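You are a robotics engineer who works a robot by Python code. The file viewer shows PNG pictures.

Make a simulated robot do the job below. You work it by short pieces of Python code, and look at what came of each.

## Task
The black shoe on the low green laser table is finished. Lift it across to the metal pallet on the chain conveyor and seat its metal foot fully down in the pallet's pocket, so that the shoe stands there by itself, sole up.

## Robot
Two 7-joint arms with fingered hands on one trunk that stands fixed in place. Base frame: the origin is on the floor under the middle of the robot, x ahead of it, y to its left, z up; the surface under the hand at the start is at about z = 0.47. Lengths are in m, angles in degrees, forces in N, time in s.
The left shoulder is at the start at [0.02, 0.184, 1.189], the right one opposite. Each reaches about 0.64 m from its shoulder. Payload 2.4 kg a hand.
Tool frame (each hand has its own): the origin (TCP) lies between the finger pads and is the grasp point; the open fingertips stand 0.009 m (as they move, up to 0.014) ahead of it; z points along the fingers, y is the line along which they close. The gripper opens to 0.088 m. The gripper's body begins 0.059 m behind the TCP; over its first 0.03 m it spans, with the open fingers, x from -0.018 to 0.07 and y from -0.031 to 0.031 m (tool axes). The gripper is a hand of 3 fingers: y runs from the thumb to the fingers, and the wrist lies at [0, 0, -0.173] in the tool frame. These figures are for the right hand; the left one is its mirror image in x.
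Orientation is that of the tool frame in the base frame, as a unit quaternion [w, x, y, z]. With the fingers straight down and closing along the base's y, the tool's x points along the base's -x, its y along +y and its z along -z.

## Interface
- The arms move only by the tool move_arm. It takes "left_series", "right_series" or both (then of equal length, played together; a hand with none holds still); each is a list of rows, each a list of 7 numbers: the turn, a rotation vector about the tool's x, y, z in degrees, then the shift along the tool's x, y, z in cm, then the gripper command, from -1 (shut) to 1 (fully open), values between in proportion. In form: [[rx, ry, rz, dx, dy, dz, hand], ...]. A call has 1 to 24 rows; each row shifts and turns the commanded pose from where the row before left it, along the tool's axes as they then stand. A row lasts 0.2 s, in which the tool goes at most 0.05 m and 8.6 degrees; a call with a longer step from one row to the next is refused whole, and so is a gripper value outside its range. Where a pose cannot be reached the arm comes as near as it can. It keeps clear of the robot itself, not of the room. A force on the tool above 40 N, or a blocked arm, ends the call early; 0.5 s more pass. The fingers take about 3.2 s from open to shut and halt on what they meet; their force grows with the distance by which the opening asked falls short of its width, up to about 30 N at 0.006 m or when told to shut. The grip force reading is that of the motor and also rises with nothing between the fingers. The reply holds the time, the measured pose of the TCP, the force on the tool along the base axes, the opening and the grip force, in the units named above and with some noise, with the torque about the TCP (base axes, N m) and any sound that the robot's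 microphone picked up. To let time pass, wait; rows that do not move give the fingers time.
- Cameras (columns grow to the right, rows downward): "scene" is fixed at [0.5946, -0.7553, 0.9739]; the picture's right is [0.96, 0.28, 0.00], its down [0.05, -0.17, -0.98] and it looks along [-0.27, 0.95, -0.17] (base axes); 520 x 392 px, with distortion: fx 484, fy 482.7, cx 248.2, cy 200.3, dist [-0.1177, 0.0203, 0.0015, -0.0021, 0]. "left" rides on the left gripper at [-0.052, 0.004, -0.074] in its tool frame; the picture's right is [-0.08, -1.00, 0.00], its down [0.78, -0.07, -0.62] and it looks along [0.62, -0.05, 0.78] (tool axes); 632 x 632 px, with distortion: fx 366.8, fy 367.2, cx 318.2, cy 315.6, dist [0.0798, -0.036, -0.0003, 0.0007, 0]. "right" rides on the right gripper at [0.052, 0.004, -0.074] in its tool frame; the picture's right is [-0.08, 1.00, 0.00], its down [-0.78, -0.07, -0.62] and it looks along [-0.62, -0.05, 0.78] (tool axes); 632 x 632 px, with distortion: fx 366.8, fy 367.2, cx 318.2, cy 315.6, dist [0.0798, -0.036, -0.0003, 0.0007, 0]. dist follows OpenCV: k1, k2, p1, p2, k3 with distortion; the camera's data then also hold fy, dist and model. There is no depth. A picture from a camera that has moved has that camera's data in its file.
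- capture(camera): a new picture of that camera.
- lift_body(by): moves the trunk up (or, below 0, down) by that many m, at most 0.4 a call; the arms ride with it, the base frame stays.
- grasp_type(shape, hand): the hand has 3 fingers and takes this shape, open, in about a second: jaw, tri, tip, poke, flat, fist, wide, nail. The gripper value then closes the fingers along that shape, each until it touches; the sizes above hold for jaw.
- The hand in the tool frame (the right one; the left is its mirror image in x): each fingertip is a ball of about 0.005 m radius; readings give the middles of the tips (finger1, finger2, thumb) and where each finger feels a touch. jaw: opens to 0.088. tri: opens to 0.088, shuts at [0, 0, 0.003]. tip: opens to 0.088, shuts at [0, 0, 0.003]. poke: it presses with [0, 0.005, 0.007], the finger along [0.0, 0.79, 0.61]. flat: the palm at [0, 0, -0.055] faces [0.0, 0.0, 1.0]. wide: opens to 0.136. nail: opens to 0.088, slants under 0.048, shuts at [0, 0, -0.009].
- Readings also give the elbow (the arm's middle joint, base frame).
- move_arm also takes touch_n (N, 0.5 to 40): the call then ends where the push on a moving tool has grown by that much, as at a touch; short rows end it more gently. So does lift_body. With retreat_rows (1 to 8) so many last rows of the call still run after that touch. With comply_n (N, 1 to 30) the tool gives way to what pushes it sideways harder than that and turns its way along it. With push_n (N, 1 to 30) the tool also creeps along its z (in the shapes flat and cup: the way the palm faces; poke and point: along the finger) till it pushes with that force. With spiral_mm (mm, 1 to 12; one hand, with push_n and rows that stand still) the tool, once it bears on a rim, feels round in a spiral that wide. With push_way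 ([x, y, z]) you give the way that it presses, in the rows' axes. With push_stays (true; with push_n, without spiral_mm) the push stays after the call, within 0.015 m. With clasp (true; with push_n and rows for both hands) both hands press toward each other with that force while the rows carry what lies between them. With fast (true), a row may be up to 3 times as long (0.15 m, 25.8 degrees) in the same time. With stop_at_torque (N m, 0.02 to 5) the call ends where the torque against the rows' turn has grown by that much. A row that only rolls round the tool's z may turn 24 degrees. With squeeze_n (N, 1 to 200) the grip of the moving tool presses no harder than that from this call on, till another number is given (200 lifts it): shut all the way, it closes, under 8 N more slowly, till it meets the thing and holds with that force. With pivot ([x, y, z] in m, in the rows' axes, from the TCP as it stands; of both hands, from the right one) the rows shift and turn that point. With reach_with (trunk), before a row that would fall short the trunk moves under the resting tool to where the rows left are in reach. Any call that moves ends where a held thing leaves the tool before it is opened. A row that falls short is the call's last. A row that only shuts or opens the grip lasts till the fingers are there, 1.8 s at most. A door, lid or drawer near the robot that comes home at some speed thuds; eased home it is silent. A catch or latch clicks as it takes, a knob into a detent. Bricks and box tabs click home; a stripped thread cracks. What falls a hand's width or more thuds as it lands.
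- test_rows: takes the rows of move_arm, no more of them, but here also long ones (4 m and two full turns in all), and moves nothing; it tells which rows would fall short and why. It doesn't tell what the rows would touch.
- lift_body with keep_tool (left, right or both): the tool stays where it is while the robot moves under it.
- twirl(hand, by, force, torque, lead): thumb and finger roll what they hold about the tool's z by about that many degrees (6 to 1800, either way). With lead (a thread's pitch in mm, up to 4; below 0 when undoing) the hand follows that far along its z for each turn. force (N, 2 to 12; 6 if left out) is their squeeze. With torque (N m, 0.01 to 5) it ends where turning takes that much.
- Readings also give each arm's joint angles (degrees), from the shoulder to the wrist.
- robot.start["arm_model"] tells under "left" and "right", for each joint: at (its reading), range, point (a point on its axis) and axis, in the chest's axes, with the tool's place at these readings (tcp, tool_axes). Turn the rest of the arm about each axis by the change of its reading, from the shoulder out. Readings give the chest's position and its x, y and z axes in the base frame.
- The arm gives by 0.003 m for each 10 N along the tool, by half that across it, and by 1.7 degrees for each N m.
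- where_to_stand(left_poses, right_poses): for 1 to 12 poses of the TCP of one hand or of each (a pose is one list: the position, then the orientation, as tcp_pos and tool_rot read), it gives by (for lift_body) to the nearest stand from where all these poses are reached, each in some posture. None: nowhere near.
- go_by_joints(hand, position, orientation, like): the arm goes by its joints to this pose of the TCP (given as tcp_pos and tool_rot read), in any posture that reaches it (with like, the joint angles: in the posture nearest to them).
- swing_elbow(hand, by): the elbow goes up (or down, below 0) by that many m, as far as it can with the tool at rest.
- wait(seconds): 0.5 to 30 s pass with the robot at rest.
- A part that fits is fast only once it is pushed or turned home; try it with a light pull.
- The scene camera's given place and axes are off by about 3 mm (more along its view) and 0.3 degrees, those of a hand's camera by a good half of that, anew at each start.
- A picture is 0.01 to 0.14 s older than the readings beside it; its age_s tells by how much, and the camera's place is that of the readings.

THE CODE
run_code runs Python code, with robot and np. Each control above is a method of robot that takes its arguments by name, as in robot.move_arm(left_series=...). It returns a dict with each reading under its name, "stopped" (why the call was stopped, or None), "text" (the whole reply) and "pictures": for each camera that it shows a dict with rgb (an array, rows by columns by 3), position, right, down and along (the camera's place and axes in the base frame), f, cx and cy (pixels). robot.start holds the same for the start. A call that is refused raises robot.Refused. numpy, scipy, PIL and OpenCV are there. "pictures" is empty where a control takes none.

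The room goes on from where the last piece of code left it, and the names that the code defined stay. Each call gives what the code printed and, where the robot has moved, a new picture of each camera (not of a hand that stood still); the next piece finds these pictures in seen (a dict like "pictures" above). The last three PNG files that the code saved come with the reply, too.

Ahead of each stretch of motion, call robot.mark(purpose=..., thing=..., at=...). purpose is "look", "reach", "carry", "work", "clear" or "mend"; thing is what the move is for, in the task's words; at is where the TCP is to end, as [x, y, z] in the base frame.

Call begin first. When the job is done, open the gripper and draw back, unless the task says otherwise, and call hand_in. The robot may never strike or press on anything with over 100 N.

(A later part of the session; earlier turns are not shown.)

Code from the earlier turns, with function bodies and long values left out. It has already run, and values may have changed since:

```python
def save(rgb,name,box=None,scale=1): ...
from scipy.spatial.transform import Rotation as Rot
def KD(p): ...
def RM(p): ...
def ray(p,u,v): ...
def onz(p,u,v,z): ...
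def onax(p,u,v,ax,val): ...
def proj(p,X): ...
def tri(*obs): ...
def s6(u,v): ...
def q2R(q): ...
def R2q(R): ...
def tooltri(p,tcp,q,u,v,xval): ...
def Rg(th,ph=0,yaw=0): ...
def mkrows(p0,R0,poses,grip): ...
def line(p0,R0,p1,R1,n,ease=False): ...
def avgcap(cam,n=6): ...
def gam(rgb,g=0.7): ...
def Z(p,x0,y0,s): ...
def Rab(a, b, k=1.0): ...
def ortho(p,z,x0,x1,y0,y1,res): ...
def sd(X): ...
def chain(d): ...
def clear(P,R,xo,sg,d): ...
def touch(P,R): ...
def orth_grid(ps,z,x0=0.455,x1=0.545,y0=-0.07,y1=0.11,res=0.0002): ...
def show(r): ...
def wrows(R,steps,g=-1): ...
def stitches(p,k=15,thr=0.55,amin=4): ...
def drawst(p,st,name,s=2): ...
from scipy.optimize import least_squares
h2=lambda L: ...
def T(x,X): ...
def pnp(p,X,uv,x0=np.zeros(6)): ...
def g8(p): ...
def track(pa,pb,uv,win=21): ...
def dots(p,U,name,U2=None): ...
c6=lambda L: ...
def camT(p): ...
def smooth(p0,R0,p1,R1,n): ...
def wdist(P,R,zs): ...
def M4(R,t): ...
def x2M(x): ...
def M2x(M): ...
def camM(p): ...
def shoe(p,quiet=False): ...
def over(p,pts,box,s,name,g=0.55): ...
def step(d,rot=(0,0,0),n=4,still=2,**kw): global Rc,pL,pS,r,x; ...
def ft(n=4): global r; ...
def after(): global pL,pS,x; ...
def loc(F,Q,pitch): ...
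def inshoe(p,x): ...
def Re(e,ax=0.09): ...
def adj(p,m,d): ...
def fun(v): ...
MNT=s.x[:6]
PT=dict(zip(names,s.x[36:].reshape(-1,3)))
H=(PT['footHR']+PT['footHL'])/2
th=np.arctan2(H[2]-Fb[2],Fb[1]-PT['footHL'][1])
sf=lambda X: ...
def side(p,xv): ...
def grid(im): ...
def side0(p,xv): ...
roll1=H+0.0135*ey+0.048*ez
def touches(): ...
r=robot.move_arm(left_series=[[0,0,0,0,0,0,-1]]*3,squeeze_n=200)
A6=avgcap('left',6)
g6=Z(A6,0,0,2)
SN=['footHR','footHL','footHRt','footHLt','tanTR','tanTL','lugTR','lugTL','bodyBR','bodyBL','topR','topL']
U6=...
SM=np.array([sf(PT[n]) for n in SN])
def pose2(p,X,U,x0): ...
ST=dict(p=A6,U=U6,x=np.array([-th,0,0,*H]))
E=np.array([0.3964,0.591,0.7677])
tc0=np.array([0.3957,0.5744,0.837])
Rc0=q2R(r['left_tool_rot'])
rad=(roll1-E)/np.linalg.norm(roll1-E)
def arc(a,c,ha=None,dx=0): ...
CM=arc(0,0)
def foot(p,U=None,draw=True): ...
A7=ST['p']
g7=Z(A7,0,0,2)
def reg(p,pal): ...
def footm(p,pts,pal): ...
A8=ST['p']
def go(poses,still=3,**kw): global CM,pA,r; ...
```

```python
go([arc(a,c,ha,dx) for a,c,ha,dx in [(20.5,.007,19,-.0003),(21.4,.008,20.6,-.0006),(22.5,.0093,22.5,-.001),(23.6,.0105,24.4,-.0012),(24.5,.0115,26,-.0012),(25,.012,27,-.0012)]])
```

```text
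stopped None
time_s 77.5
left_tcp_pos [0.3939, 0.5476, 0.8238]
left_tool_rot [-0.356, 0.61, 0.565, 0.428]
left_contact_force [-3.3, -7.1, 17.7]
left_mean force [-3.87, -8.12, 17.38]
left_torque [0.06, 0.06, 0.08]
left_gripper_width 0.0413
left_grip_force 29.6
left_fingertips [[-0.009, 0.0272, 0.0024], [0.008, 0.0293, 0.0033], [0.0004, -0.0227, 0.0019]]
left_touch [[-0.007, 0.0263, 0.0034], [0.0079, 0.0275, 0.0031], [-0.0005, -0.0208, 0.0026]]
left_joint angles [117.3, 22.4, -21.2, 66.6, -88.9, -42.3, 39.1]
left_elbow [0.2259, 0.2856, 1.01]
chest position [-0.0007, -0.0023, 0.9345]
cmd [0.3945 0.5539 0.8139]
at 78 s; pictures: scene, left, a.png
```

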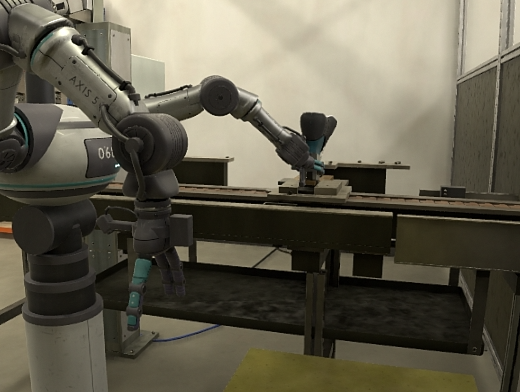

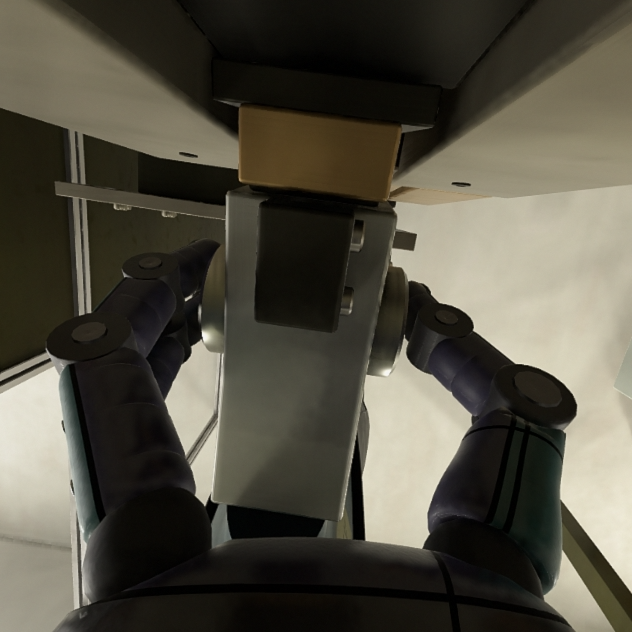

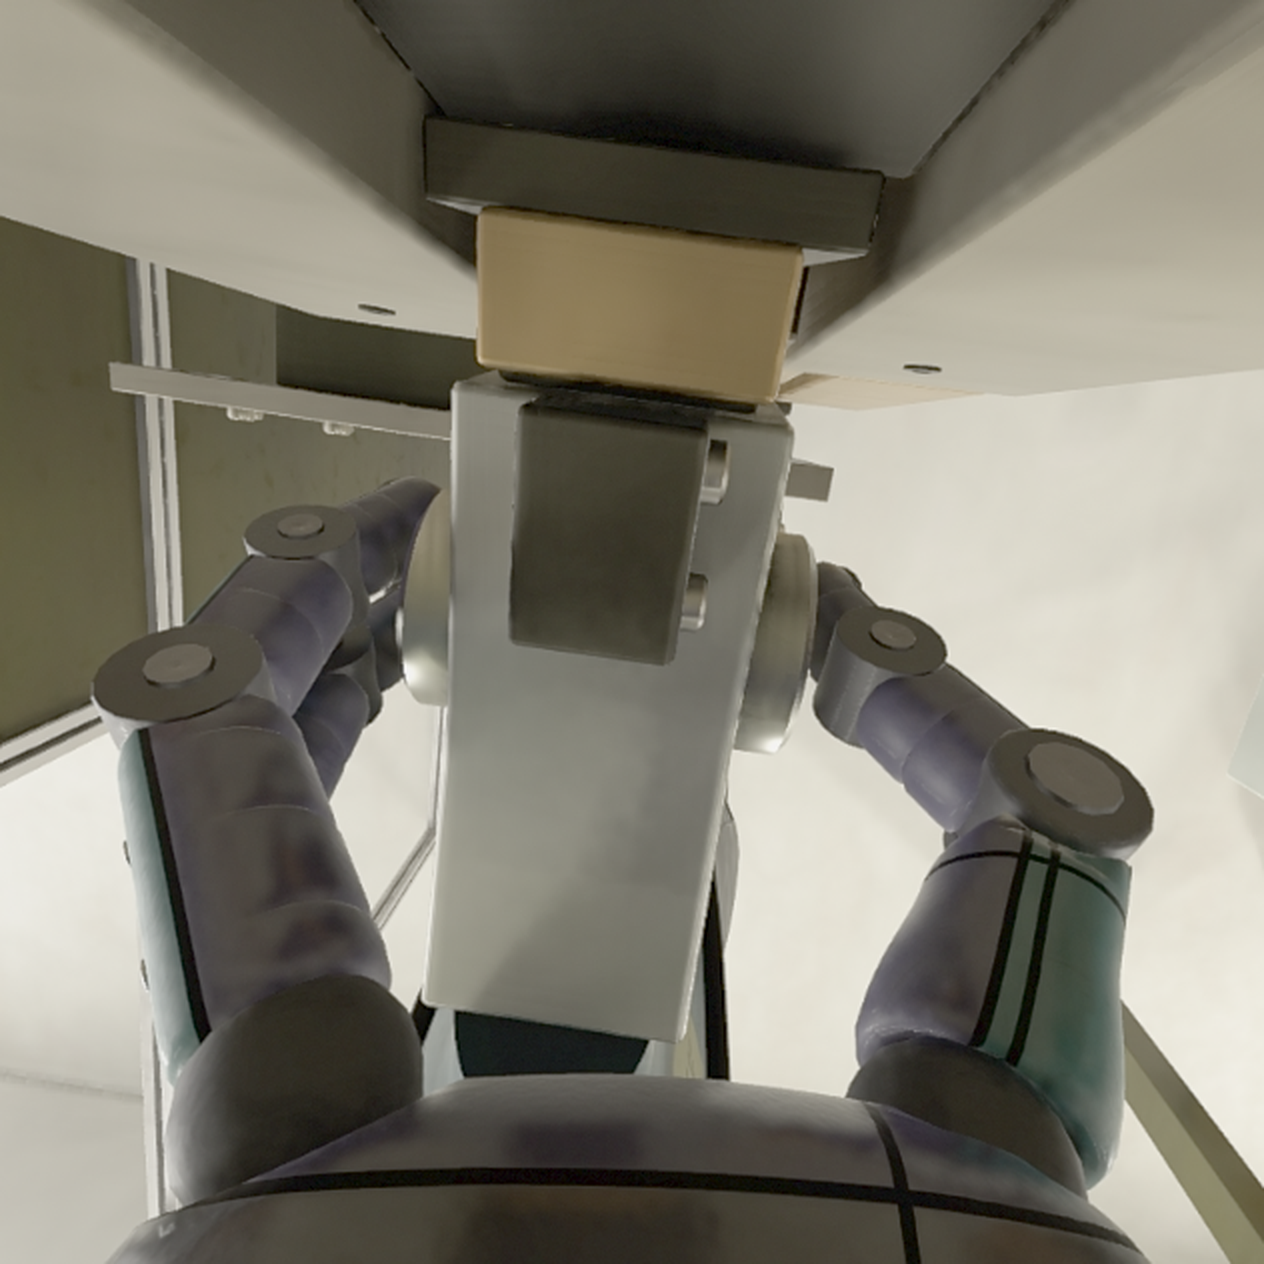

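```python
A9=pA
xf,pa=footm(A9,[(425,116),(883,173),(424,196),(868,255),(475,362),(777,404),(508,641),(673,666),(452,381),(795,428),(422,1003),(685,1043)],dict(Rh2=(377,309),Lh2=(922,369),darkL=(908,178),LjawFL=(1025,395),farR=(110,388)))
```

```text
reg [-0.13 -0.21 -0.01] [ 0.0009  0.0029 -0.002 ] [-1.5 -0.8  0.4  0.1  1.2  0.6 -2.4 -1.1  2.   0.6]
rot [-10.32  -0.46  -0.19] heel [0.3964 0.528  0.7776] front [0.3966 0.5909 0.7661] rms 1.09
touch in shoe [[0.0252, 0.0131, 0.0406], [0.0264, 0.0159, 0.0552], [-0.0216, 0.019, 0.0461]]
at 78 s; pictures: none, as the robot has not moved
```

```python
go([arc(a,c,ha,dx) for a,c,ha,dx in [(25,.0128,27.3,-.0016),(24.9,.014,27.8,-.0023),(24.8,.0153,28.3,-.003),(24.7,.0162,28.7,-.0035),(24.7,.0165,29,-.0037)]])
```

```text
stopped None
time_s 79.2
left_tcp_pos [0.3939, 0.5496, 0.8222]
left_tool_rot [-0.365, 0.603, 0.557, 0.439]
left_contact_force [-0.6, -12.2, 22.7]
left_mean force [-1.2, -12.09, 22.13]
left_torque [-0.02, -0.06, 0.03]
left_gripper_width 0.0423
left_grip_force 30.4
left_fingertips [[-0.0086, 0.0303, 0.003], [0.0085, 0.0308, 0.0031], [0.0005, -0.0223, 0.0013]]
left_touch [[-0.0067, 0.0277, 0.0032], [0.0078, 0.0281, 0.0025], [-0.0003, -0.0189, 0.0002]]
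left_joint angles [116.1, 21.4, -22.6, 67.3, -90.9, -42.3, 42.7]
left_elbow [0.2285, 0.2806, 1.0074]
chest position [-0.0003, -0.0024, 0.9325]
cmd [0.392  0.5568 0.8105]
at 79 s; pictures: scene, a.png
```

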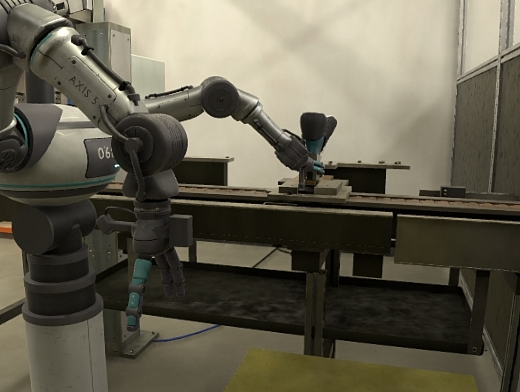

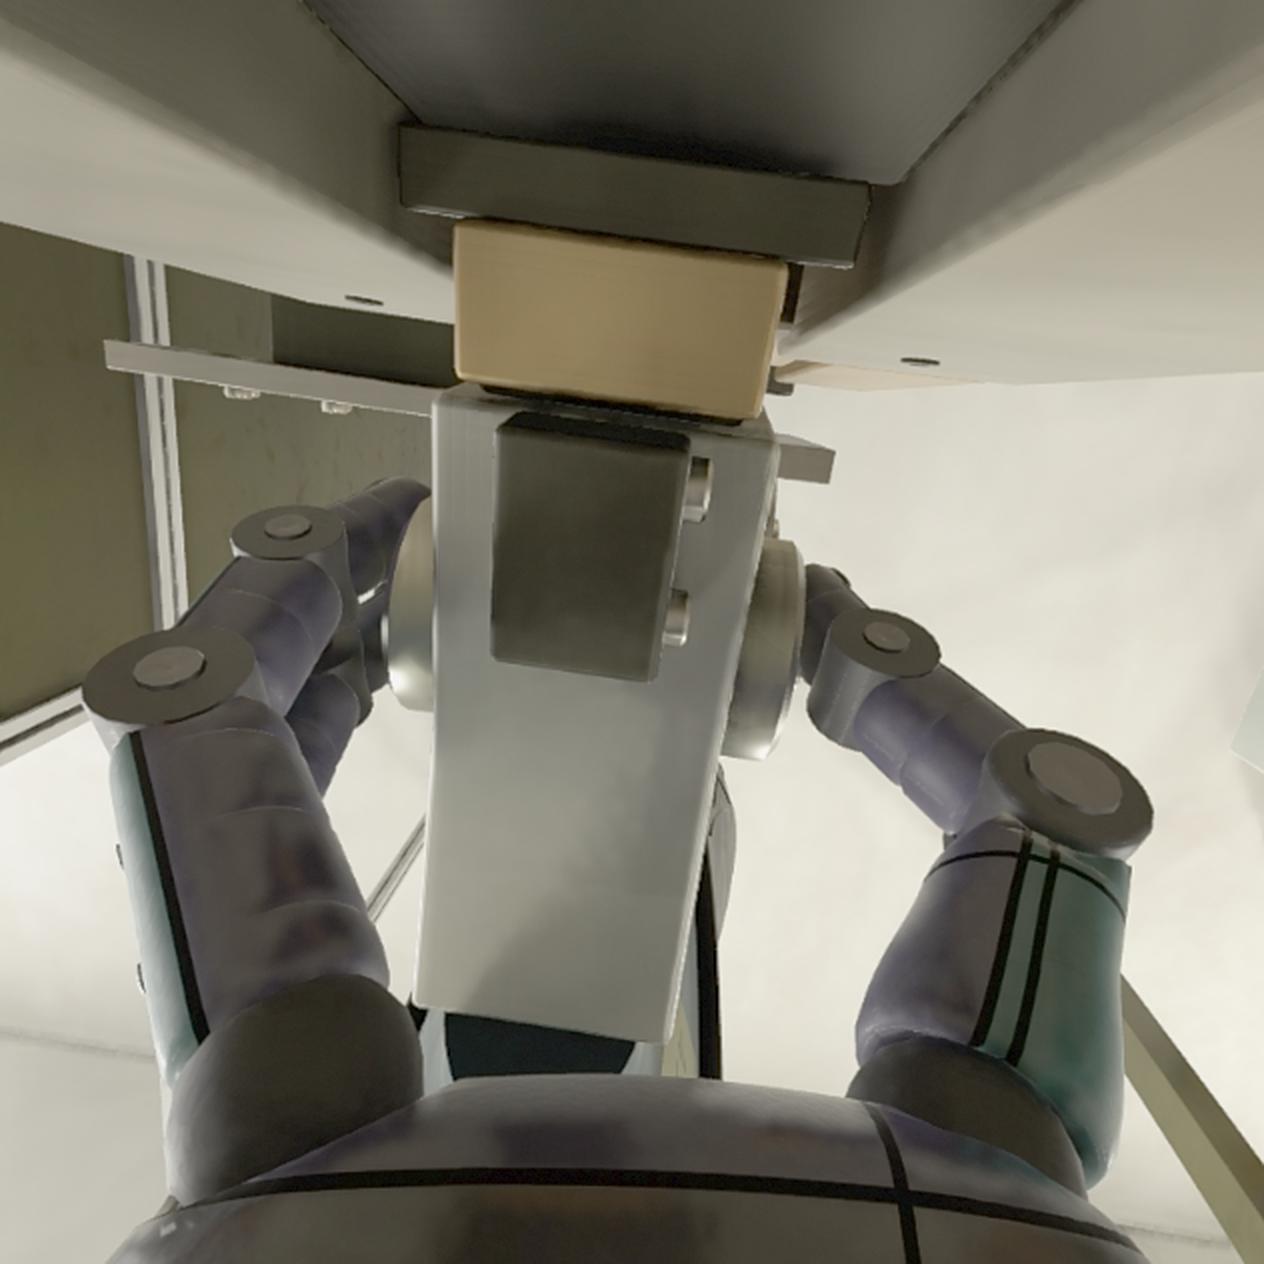

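```python
A10=pA
xf,pa=footm(A10,[(398,121),(869,183),(399,206),(854,269),(453,376),(760,421),(490,659),(657,684),(432,398),(779,447),(412,1004),(671,1043)],dict(Rh2=(364,300),Lh2=(920,361),darkL=(901,185),LjawFL=(1025,385),farR=(104,366)))
```

```text
reg [-0.2  -0.23  0.1 ] [ 0.0012  0.0017 -0.0024] [-1.1 -1.1  0.6  0.9  0.6  0.6 -1.5 -1.7  1.4  0.8]
rot [-10.59  -0.42  -0.37] heel [0.3966 0.5278 0.7778] front [0.397  0.5908 0.766 ] rms 1.17
touch in shoe [[0.0266, 0.0141, 0.0391], [0.027, 0.0159, 0.0535], [-0.02, 0.0176, 0.0449]]
at 79 s; pictures: none, as the robot has not moved
```

```python
BASE=CM;uax=np.array([0,-0.6,0.8])
def tw(psi,dy=0,dx=0,dz=0,da=0): return (BASE[0]+[dx,dy,dz],Rot.from_rotvec(uax*psi,degrees=True)*Rot.from_euler('x',da,degrees=True)*BASE[1])
go([tw(-1.5,0,-.0003),tw(-3.5,.0003,-.001),tw(-5.5,.0006,-.0017),tw(-7,.0009,-.0023),tw(-7.5,.001,-.0025)])
```

```text
stopped None
time_s 80.9
left_tcp_pos [0.3914, 0.551, 0.8231]
left_tool_rot [-0.361, 0.64, 0.518, 0.437]
left_contact_force [-0.4, -10.1, 22.6]
left_mean force [-1.08, -9.38, 23.34]
left_torque [-0.1, -0.64, 0.32]
left_gripper_width 0.0424
left_grip_force 29.5
left_fingertips [[-0.0086, 0.0303, 0.003], [0.0081, 0.0296, 0.003], [0.0005, -0.0223, 0.0013]]
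left_touch [[-0.0087, 0.028, 0.0028], [0.0069, 0.0276, 0.0031], [0.0, -0.0194, 0.0007]]
left_joint angles [118.3, 20.7, -25.8, 72.3, -97.2, -37.0, 45.1]
left_elbow [0.2257, 0.2786, 1.0179]
chest position [-0.0005, -0.0021, 0.9325]
cmd [0.3895 0.5578 0.8105]
at 81 s; pictures: scene, left, a.png
```

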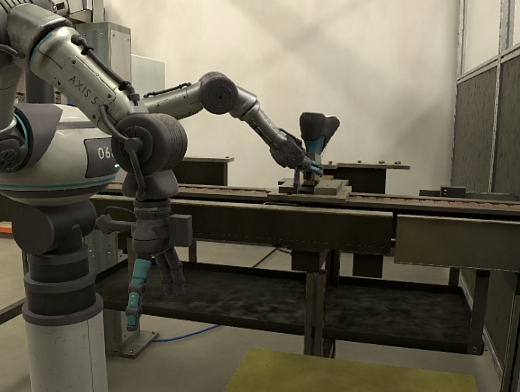

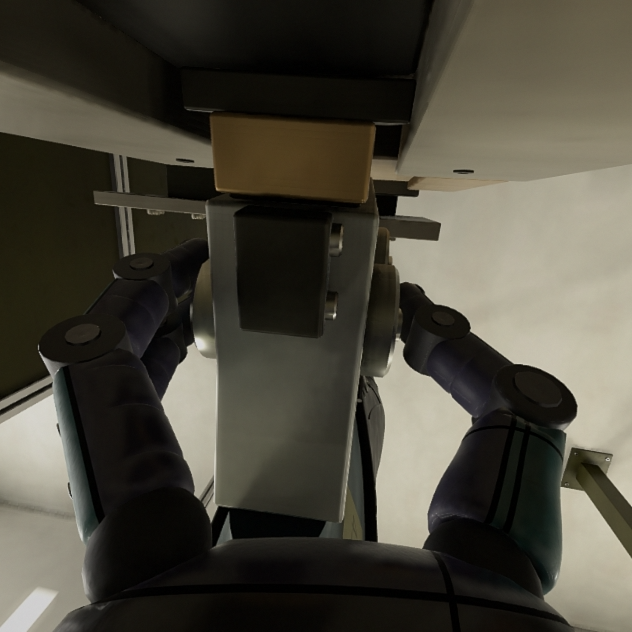

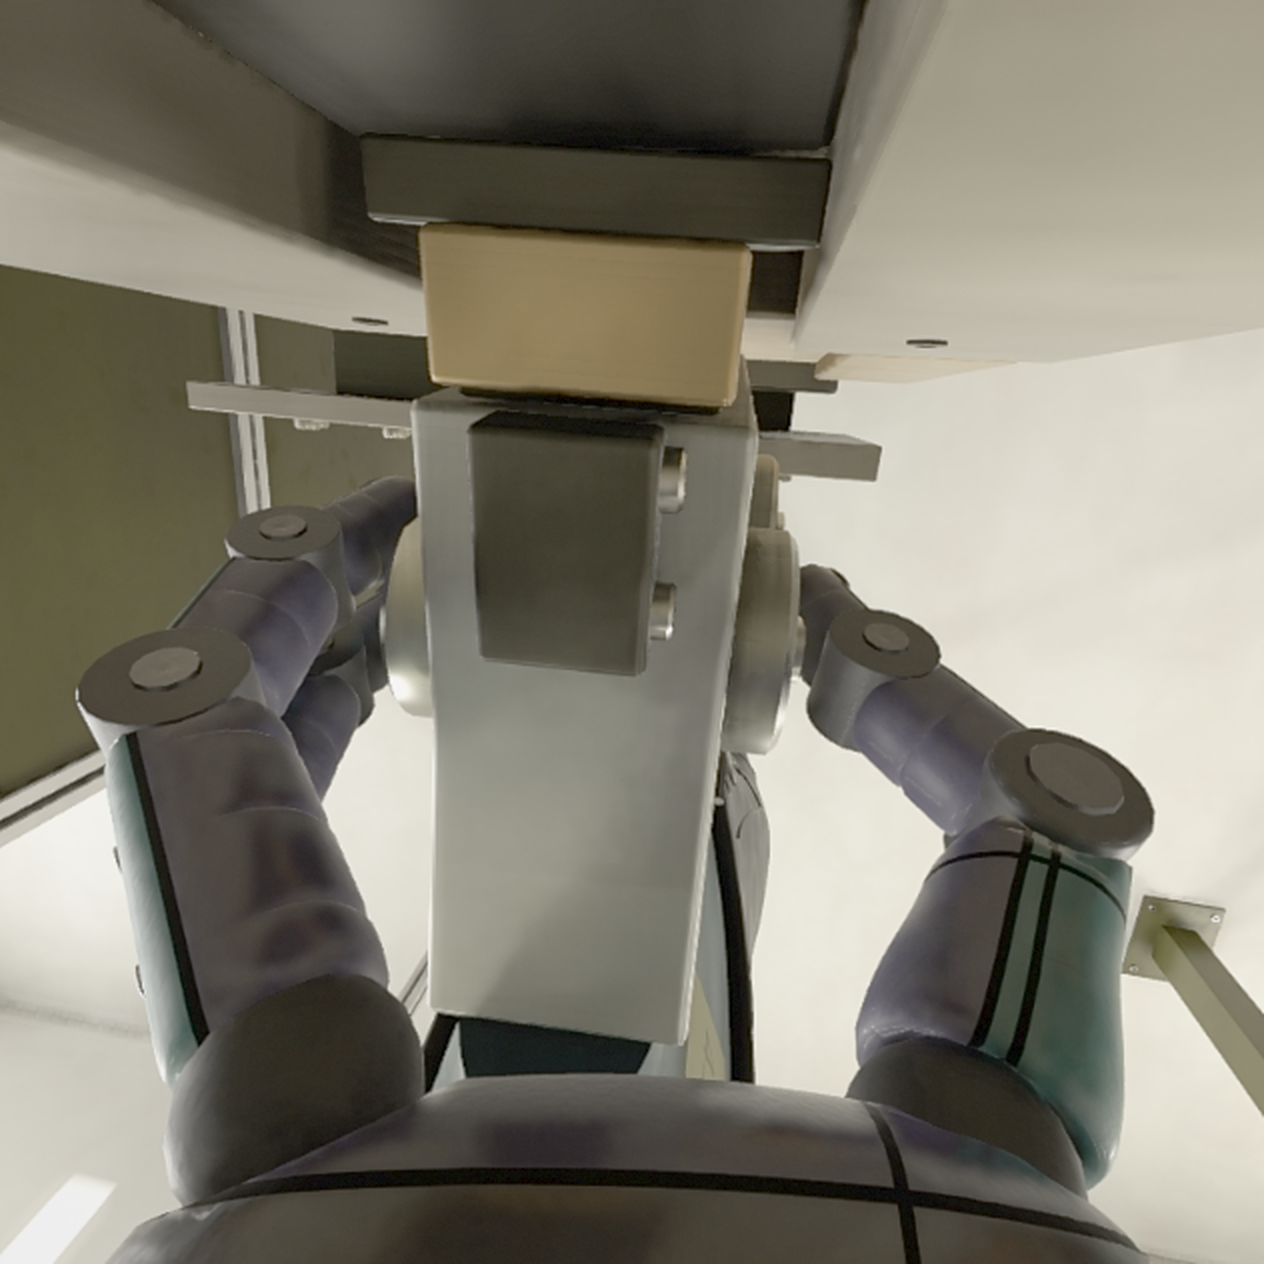

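```python
A11=pA
xf,pa=footm(A11,[(360,133),(832,159),(368,218),(819,248),(431,383),(735,407),(481,659),(645,676),(413,402),(757,431),(429,1010),(686,1046)],dict(Rh2=(370,321),Lh2=(927,343),darkL=(829,152),LjawFL=(1050,364),farR=(187,407)))
```

```text
reg [-0.49 -0.31  0.41] [ 0.0004  0.0002 -0.0036] [ 0.  -1.1 -1.2  1.  -0.1  0.5  1.7 -1.8  0.1  0.8]
rot [-10.49  -0.27  -3.16] heel [0.3931 0.5284 0.7778] front [0.3966 0.5912 0.7662] rms 1.0
touch in shoe [[0.0253, 0.012, 0.0348], [0.0261, 0.0151, 0.05], [-0.0212, 0.0182, 0.0458]]
at 81 s; pictures: none, as the robot has not moved
```

```python
def tw2(ro,ya,dy,dx,dz=0): return (BASE[0]+[dx,dy,dz],Rot.from_rotvec([0,ro,ya],degrees=True)*BASE[1])
go([tw2(2.5,-4.8,.0014,-.0025),tw2(-0.5,-3.5,.002,-.0023,.0002),tw2(-2.5,-2,.0025,-.0018,.0004),tw2(-3,0,.003,-.0008,.0005),tw2(-3,1.7,.0034,.0002,.0005),tw2(-3,2.5,.0036,.0005,.0005)])
```

```text
stopped None
time_s 82.8
left_tcp_pos [0.3926, 0.5533, 0.821]
left_tool_rot [-0.36, 0.581, 0.576, 0.448]
left_contact_force [-2.8, -11.4, 18.7]
left_mean force [-2.47, -11.8, 18.56]
left_torque [0.02, -0.03, -0.45]
left_gripper_width 0.0418
left_grip_force 29.8
left_fingertips [[-0.0081, 0.0288, 0.002], [0.0078, 0.0306, 0.0034], [0.0004, -0.0212, 0.001]]
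left_touch [[-0.0071, 0.0269, 0.002], [0.0075, 0.0289, 0.0022], [0.0003, -0.0186, 0.0003]]
left_joint angles [114.5, 21.8, -22.5, 64.9, -89.4, -42.8, 44.7]
left_elbow [0.2307, 0.282, 1.0]
chest position [-0.0003, -0.002, 0.9325]
cmd [0.3925 0.5604 0.811 ]
at 83 s; pictures: scene, left, a.png
```

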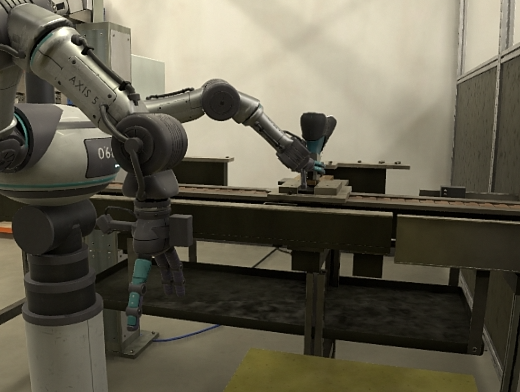

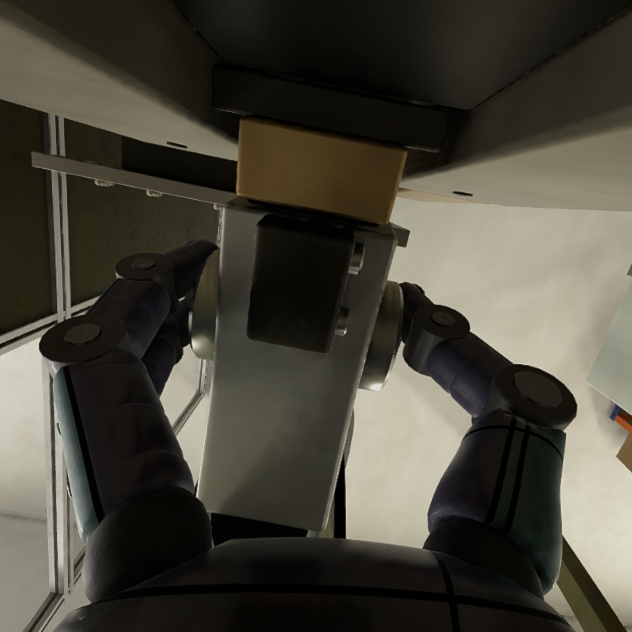

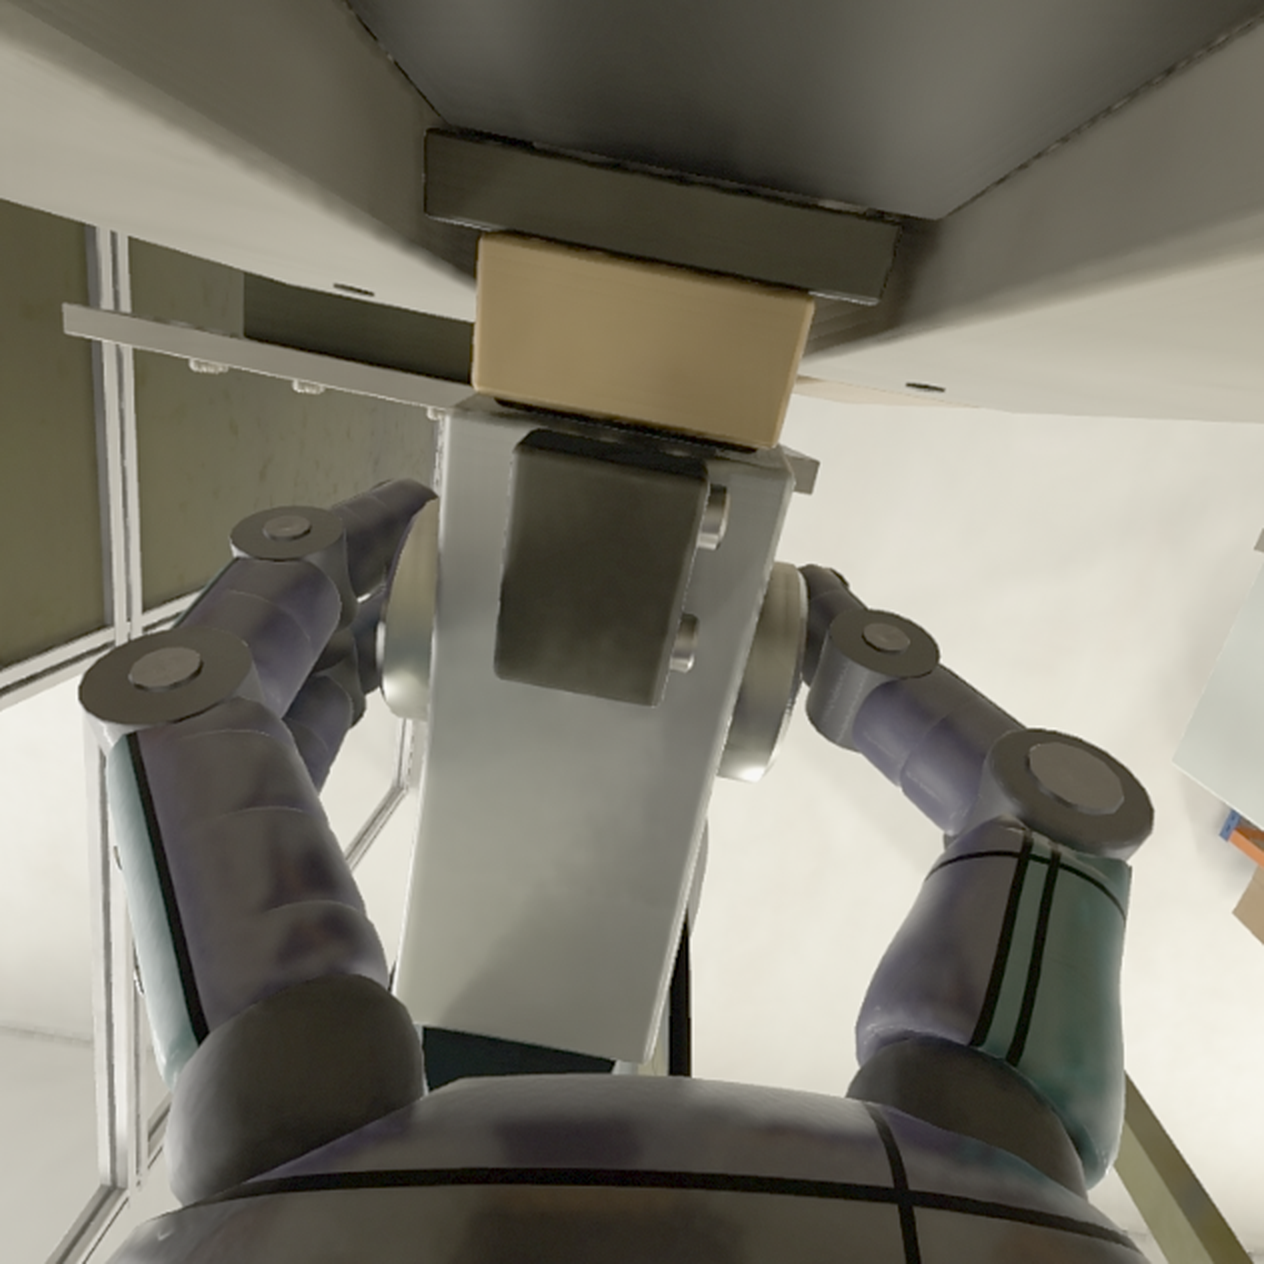

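```python
A12=pA
xf,pa=footm(A12,[(426,127),(899,225),(423,213),(879,305),(471,388),(777,449),(494,674),(657,708),(443,413),(794,476),(395,1018),(645,1063)],dict(Rh2=(354,289),Lh2=(925,387),darkL=(942,220),darkR=(451,129),LjawFL=(1030,414),farR=(63,333)))
def tips(xf,pa,p):
    d=pa['position']-p['position'];R=Rot.from_rotvec(xf[:3]);Rm=q2R(r['left_tool_rot'])
    Rca=Rot.from_matrix(RM(pa))*Rot.from_rotvec(MNT[:3]).inv();c=pa['position']-Rca.apply(MNT[3:])
    Rt=Rca*Rot.from_matrix(RM(p)).inv()*Rm
    print('tips in shoe',[R.inv().apply(c+Rt.apply(np.array(t)-[-0.052,0.004,-0.074])-xf[3:]).round(4).tolist() for t in r['left_fingertips']])
tips(xf,pa,A12)
```

```text
reg [-0.01  0.13  0.13] [ 0.0005 -0.0003 -0.0026] [ 1.4  1.1  1.3  0.5  2.6  3.9 -1.8 -3.4 -6.6 -3.6  3.1  0.7]
rot [-10.11   0.04   0.03] heel [0.3973 0.5305 0.7772] front [0.3972 0.5935 0.766 ] rms 1.41
touch in shoe [[0.0232, 0.013, 0.0394], [0.0242, 0.0156, 0.0539], [-0.0226, 0.017, 0.0432]]
tips in shoe [[0.0257, 0.0126, 0.0371], [0.0266, 0.0167, 0.0527], [-0.0245, 0.0177, 0.0416]]
at 83 s; pictures: none, as the robot has not moved
```

```python
go([tw2(-1.8,1.6,.0037,.0003,.0005),tw2(0.3,0.3,.0039,0,.0005),tw2(1.6,-1.5,.0042,-.0007,.0005),tw2(1.8,-3.5,.0046,-.0016,.0005),tw2(1.8,-5,.0049,-.0023,.0005),tw2(1.8,-5.6,.005,-.0025,.0005)])
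```

```text
stopped None
time_s 84.7
left_tcp_pos [0.3914, 0.5555, 0.8201]
left_tool_rot [-0.348, 0.63, 0.527, 0.451]
left_contact_force [-3.1, -10.5, 19.3]
left_mean force [-2.75, -10.75, 20.15]
left_torque [-0.1, -0.62, 0.0]
left_gripper_width 0.0418
left_grip_force 29.8
left_fingertips [[-0.0084, 0.0295, 0.0028], [0.0078, 0.0306, 0.0034], [0.0004, -0.0212, 0.001]]
left_touch [[-0.0073, 0.0273, 0.0018], [0.0083, 0.0287, 0.0018], [-0.0002, -0.0194, -0.0004]]
left_joint angles [118.2, 22.2, -25.0, 71.9, -100.9, -37.1, 49.5]
left_elbow [0.2224, 0.2844, 1.0177]
chest position [-0.001, -0.0022, 0.9323]
cmd [0.3895 0.5618 0.811 ]
at 85 s; pictures: scene, left, a.png
```

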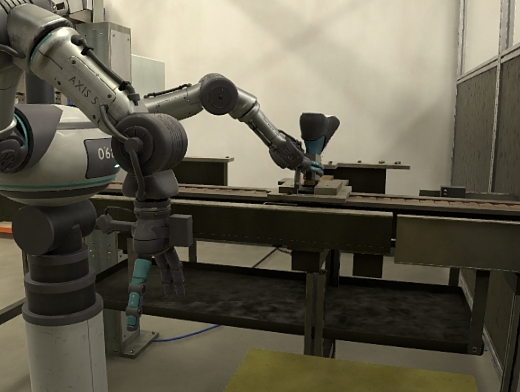

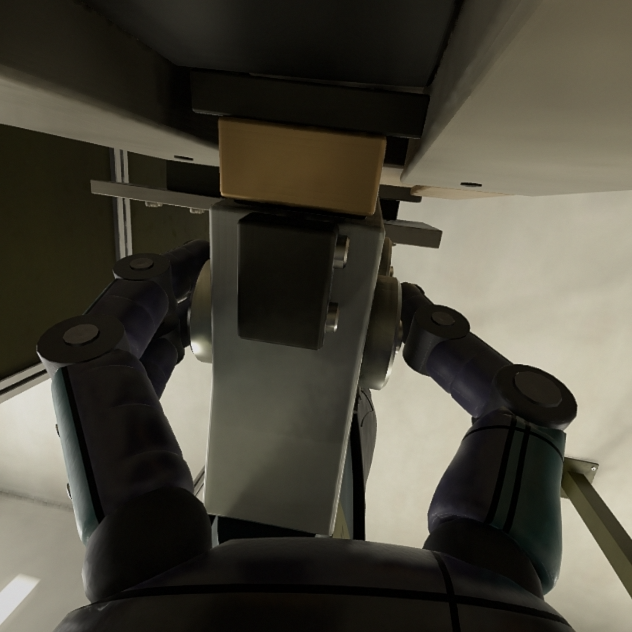

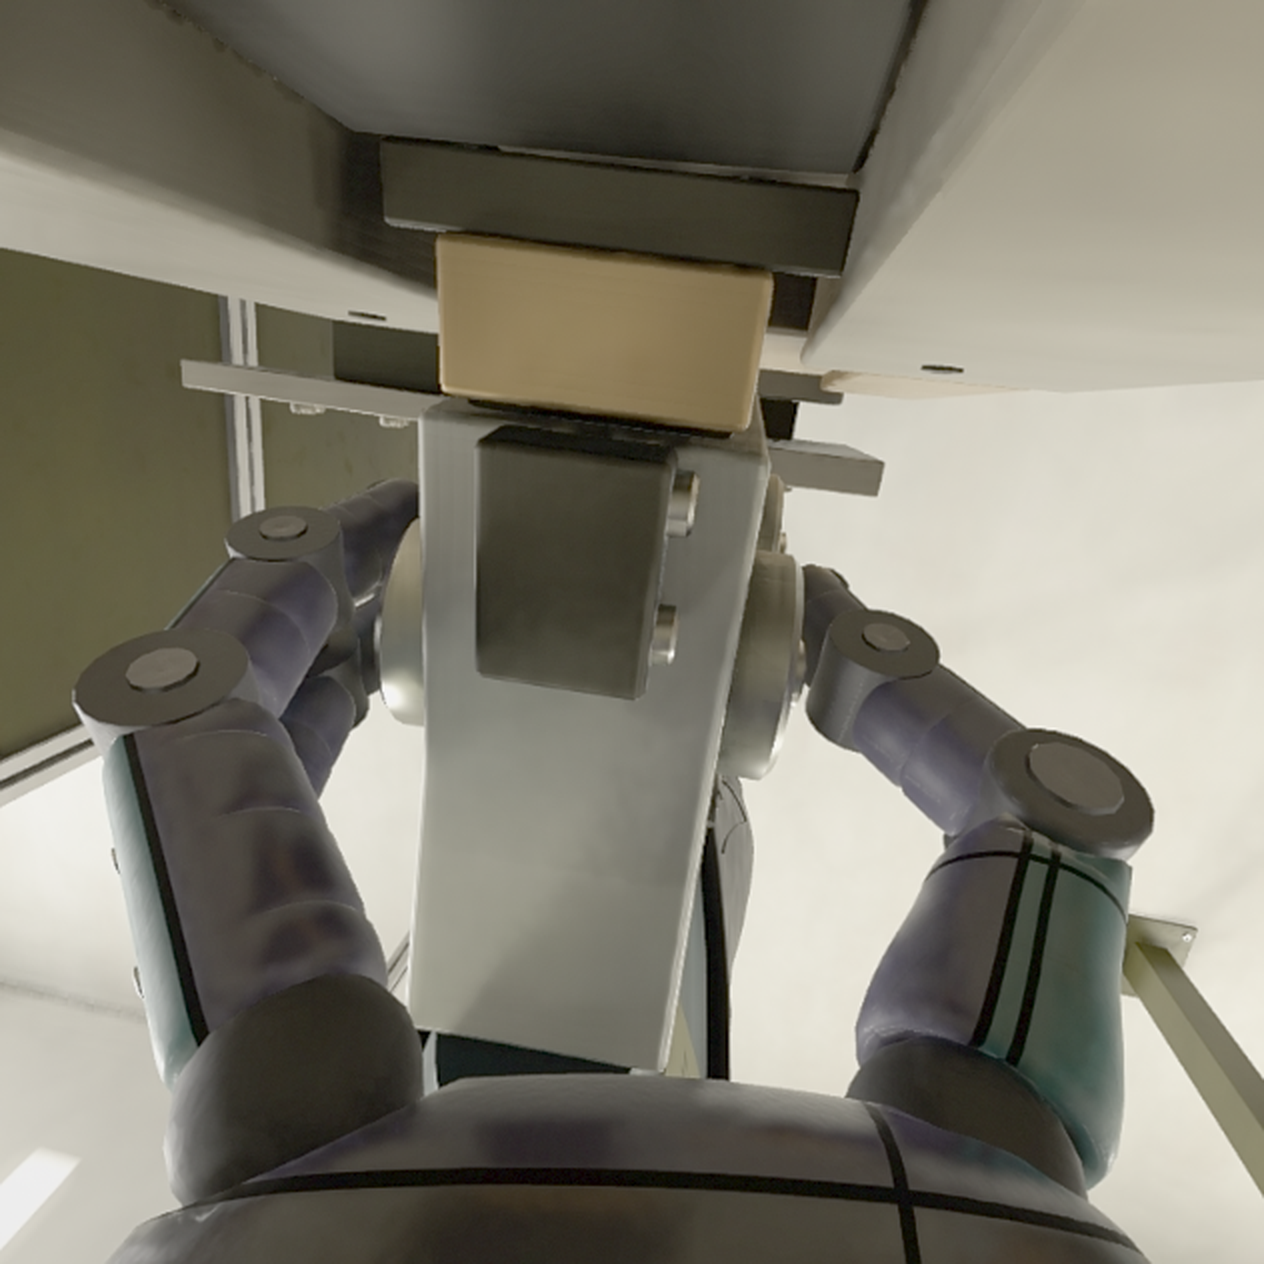

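```python
A13=pA
xf,pa=footm(A13,[(380,138),(860,192),(386,223),(841,277),(440,392),(751,435),(475,674),(645,701),(420,411),(769,459),(408,1027),(666,1071)],dict(Rh2=(367,315),Lh2=(942,368),darkL=(857,174),darkR=(352,131),LjawFL=(1060,392),farR=(181,386)))
tips(xf,pa,A13)
```

```text
reg [-0.34  0.08  0.38] [ 0.0001 -0.0001 -0.003 ] [-0.5  0.2 -2.1  0.8 -1.   2.6  1.  -2.7  3.6 -2.2 -0.4  1.1]
rot [-9.91  0.06 -3.56] heel [0.3927 0.5318 0.7772] front [0.3967 0.5948 0.7662] rms 1.08
touch in shoe [[0.0246, 0.0126, 0.0361], [0.0263, 0.0153, 0.0514], [-0.0218, 0.0186, 0.0431]]
tips in shoe [[0.0261, 0.0124, 0.0347], [0.0276, 0.016, 0.0505], [-0.0242, 0.0194, 0.0432]]
at 85 s; pictures: none, as the robot has not moved
```

```python
go([tw2(0.5,-4.8,.0048,-.0025,.0009),tw2(-1.8,-3.7,.0048,-.0024,.0014),tw2(-3.3,-2.2,.005,-.002,.0016),tw2(-3.6,-0.3,.0054,-.0012,.0016),tw2(-3.6,1.4,.0058,-.0003,.0016),tw2(-3.6,2.2,.006,0,.0016)])
```

```text
stopped None
time_s 86.6
left_tcp_pos [0.3933, 0.5549, 0.8201]
left_tool_rot [-0.355, 0.58, 0.577, 0.452]
left_contact_force [-2.3, -9.3, 15.8]
left_mean force [-1.69, -9.36, 15.58]
left_torque [0.07, 0.11, -0.45]
left_gripper_width 0.0418
left_grip_force 30.2
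left_fingertips [[-0.0079, 0.029, 0.0024], [0.0078, 0.0306, 0.0034], [0.0004, -0.0212, 0.001]]
left_touch [[-0.0074, 0.0273, 0.0019], [0.009, 0.0285, 0.0019], [-0.0006, -0.0186, 0.0005]]
left_joint angles [115.1, 23.1, -21.4, 64.9, -91.7, -43.1, 45.6]
left_elbow [0.225, 0.2847, 1.0047]
chest position [-0.0006, -0.0019, 0.9323]
cmd [0.392  0.5628 0.8121]
at 87 s; pictures: scene, left, a.png
```

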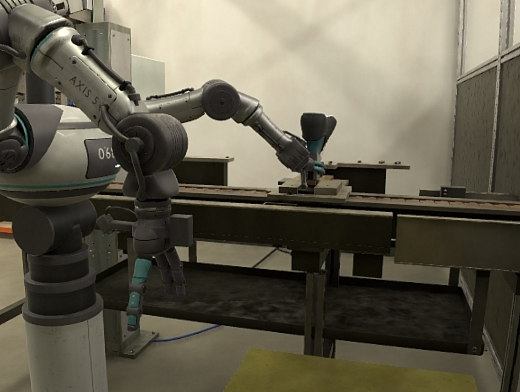

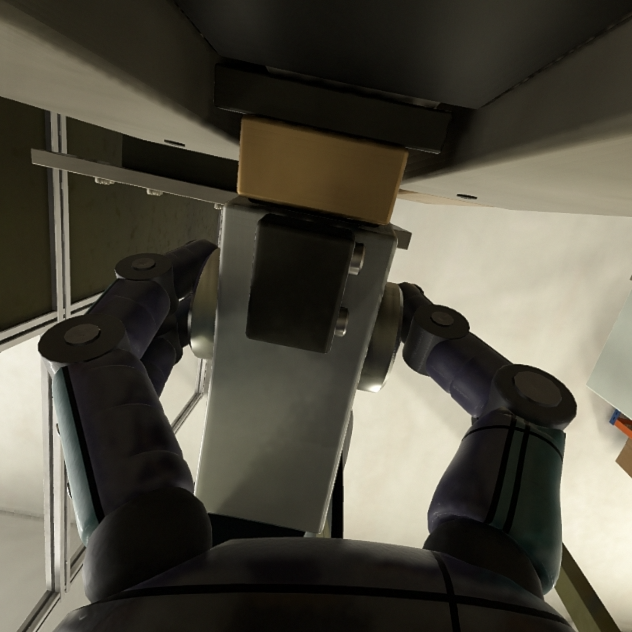

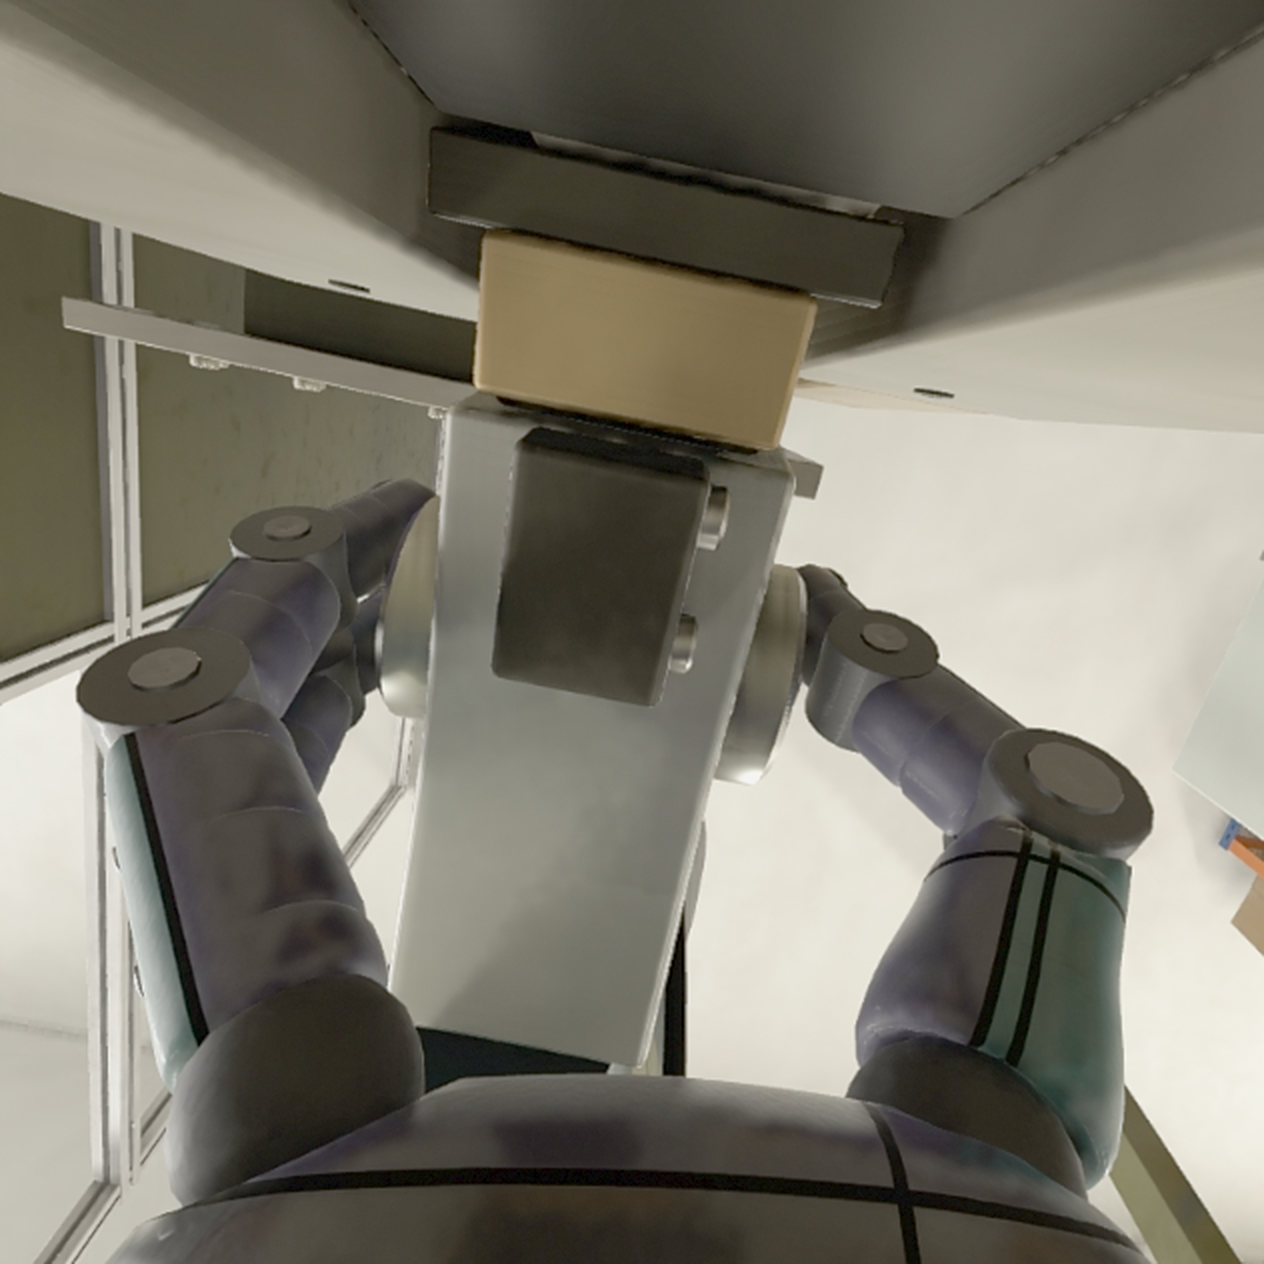

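```python
A14=pA
xf,pa=footm(A14,[(430,126),(904,226),(427,211),(882,308),(473,387),(779,451),(491,673),(656,708),(445,412),(795,477),(390,1018),(641,1067)],dict(Rh2=(349,285),Lh2=(934,393),darkL=(954,219),darkR=(443,113),LjawFL=(1035,420),farR=(62,326)))
tips(xf,pa,A14)
go([tw2(-2.4,1.4,.0061,0,.0016),tw2(-0.5,0.2,.0063,-.0002,.0016),tw2(0.8,-1.5,.0066,-.0008,.0016),tw2(1.0,-3.5,.007,-.0016,.0016),tw2(1.0,-5,.0073,-.0023,.0016),tw2(1.0,-5.6,.0074,-.0025,.0016)])
```

```text
reg [-0.08  0.01  0.15] [-0.     -0.0002 -0.0019] [ 1.6  0.4 -0.4 -0.   3.   3.1 -1.9 -2.2 -5.5 -3.   3.   0.8]
rot [-9.97 -0.28  0.5 ] heel [0.3971 0.5332 0.7771] front [0.3966 0.5962 0.766 ] rms 1.31
touch in shoe [[0.0243, 0.0117, 0.0391], [0.0244, 0.0145, 0.0553], [-0.0218, 0.0165, 0.0419]]
tips in shoe [[0.0262, 0.0129, 0.0374], [0.0268, 0.0165, 0.0528], [-0.0243, 0.0183, 0.0413]]
stopped None
time_s 88.5
left_tcp_pos [0.3918, 0.5575, 0.8203]
left_tool_rot [-0.347, 0.628, 0.529, 0.453]
left_contact_force [-1.1, -12.2, 14.9]
left_mean force [-1.11, -11.66, 15.13]
left_torque [-0.03, -0.5, 0.1]
left_gripper_width 0.0418
left_grip_force 30.1
left_fingertips [[-0.0085, 0.0297, 0.0034], [0.0078, 0.0306, 0.0034], [0.0004, -0.0212, 0.001]]
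left_touch [[-0.0082, 0.0286, 0.0028], [0.0075, 0.0275, 0.0025], [0.0001, -0.0192, -0.0003]]
left_joint angles [117.8, 22.1, -25.5, 71.5, -100.5, -36.6, 49.9]
left_elbow [0.2207, 0.2847, 1.0104]
chest position [-0.0006, -0.002, 0.9323]
cmd [0.3895 0.5642 0.8121]
at 89 s; pictures: scene, left, a.png
```

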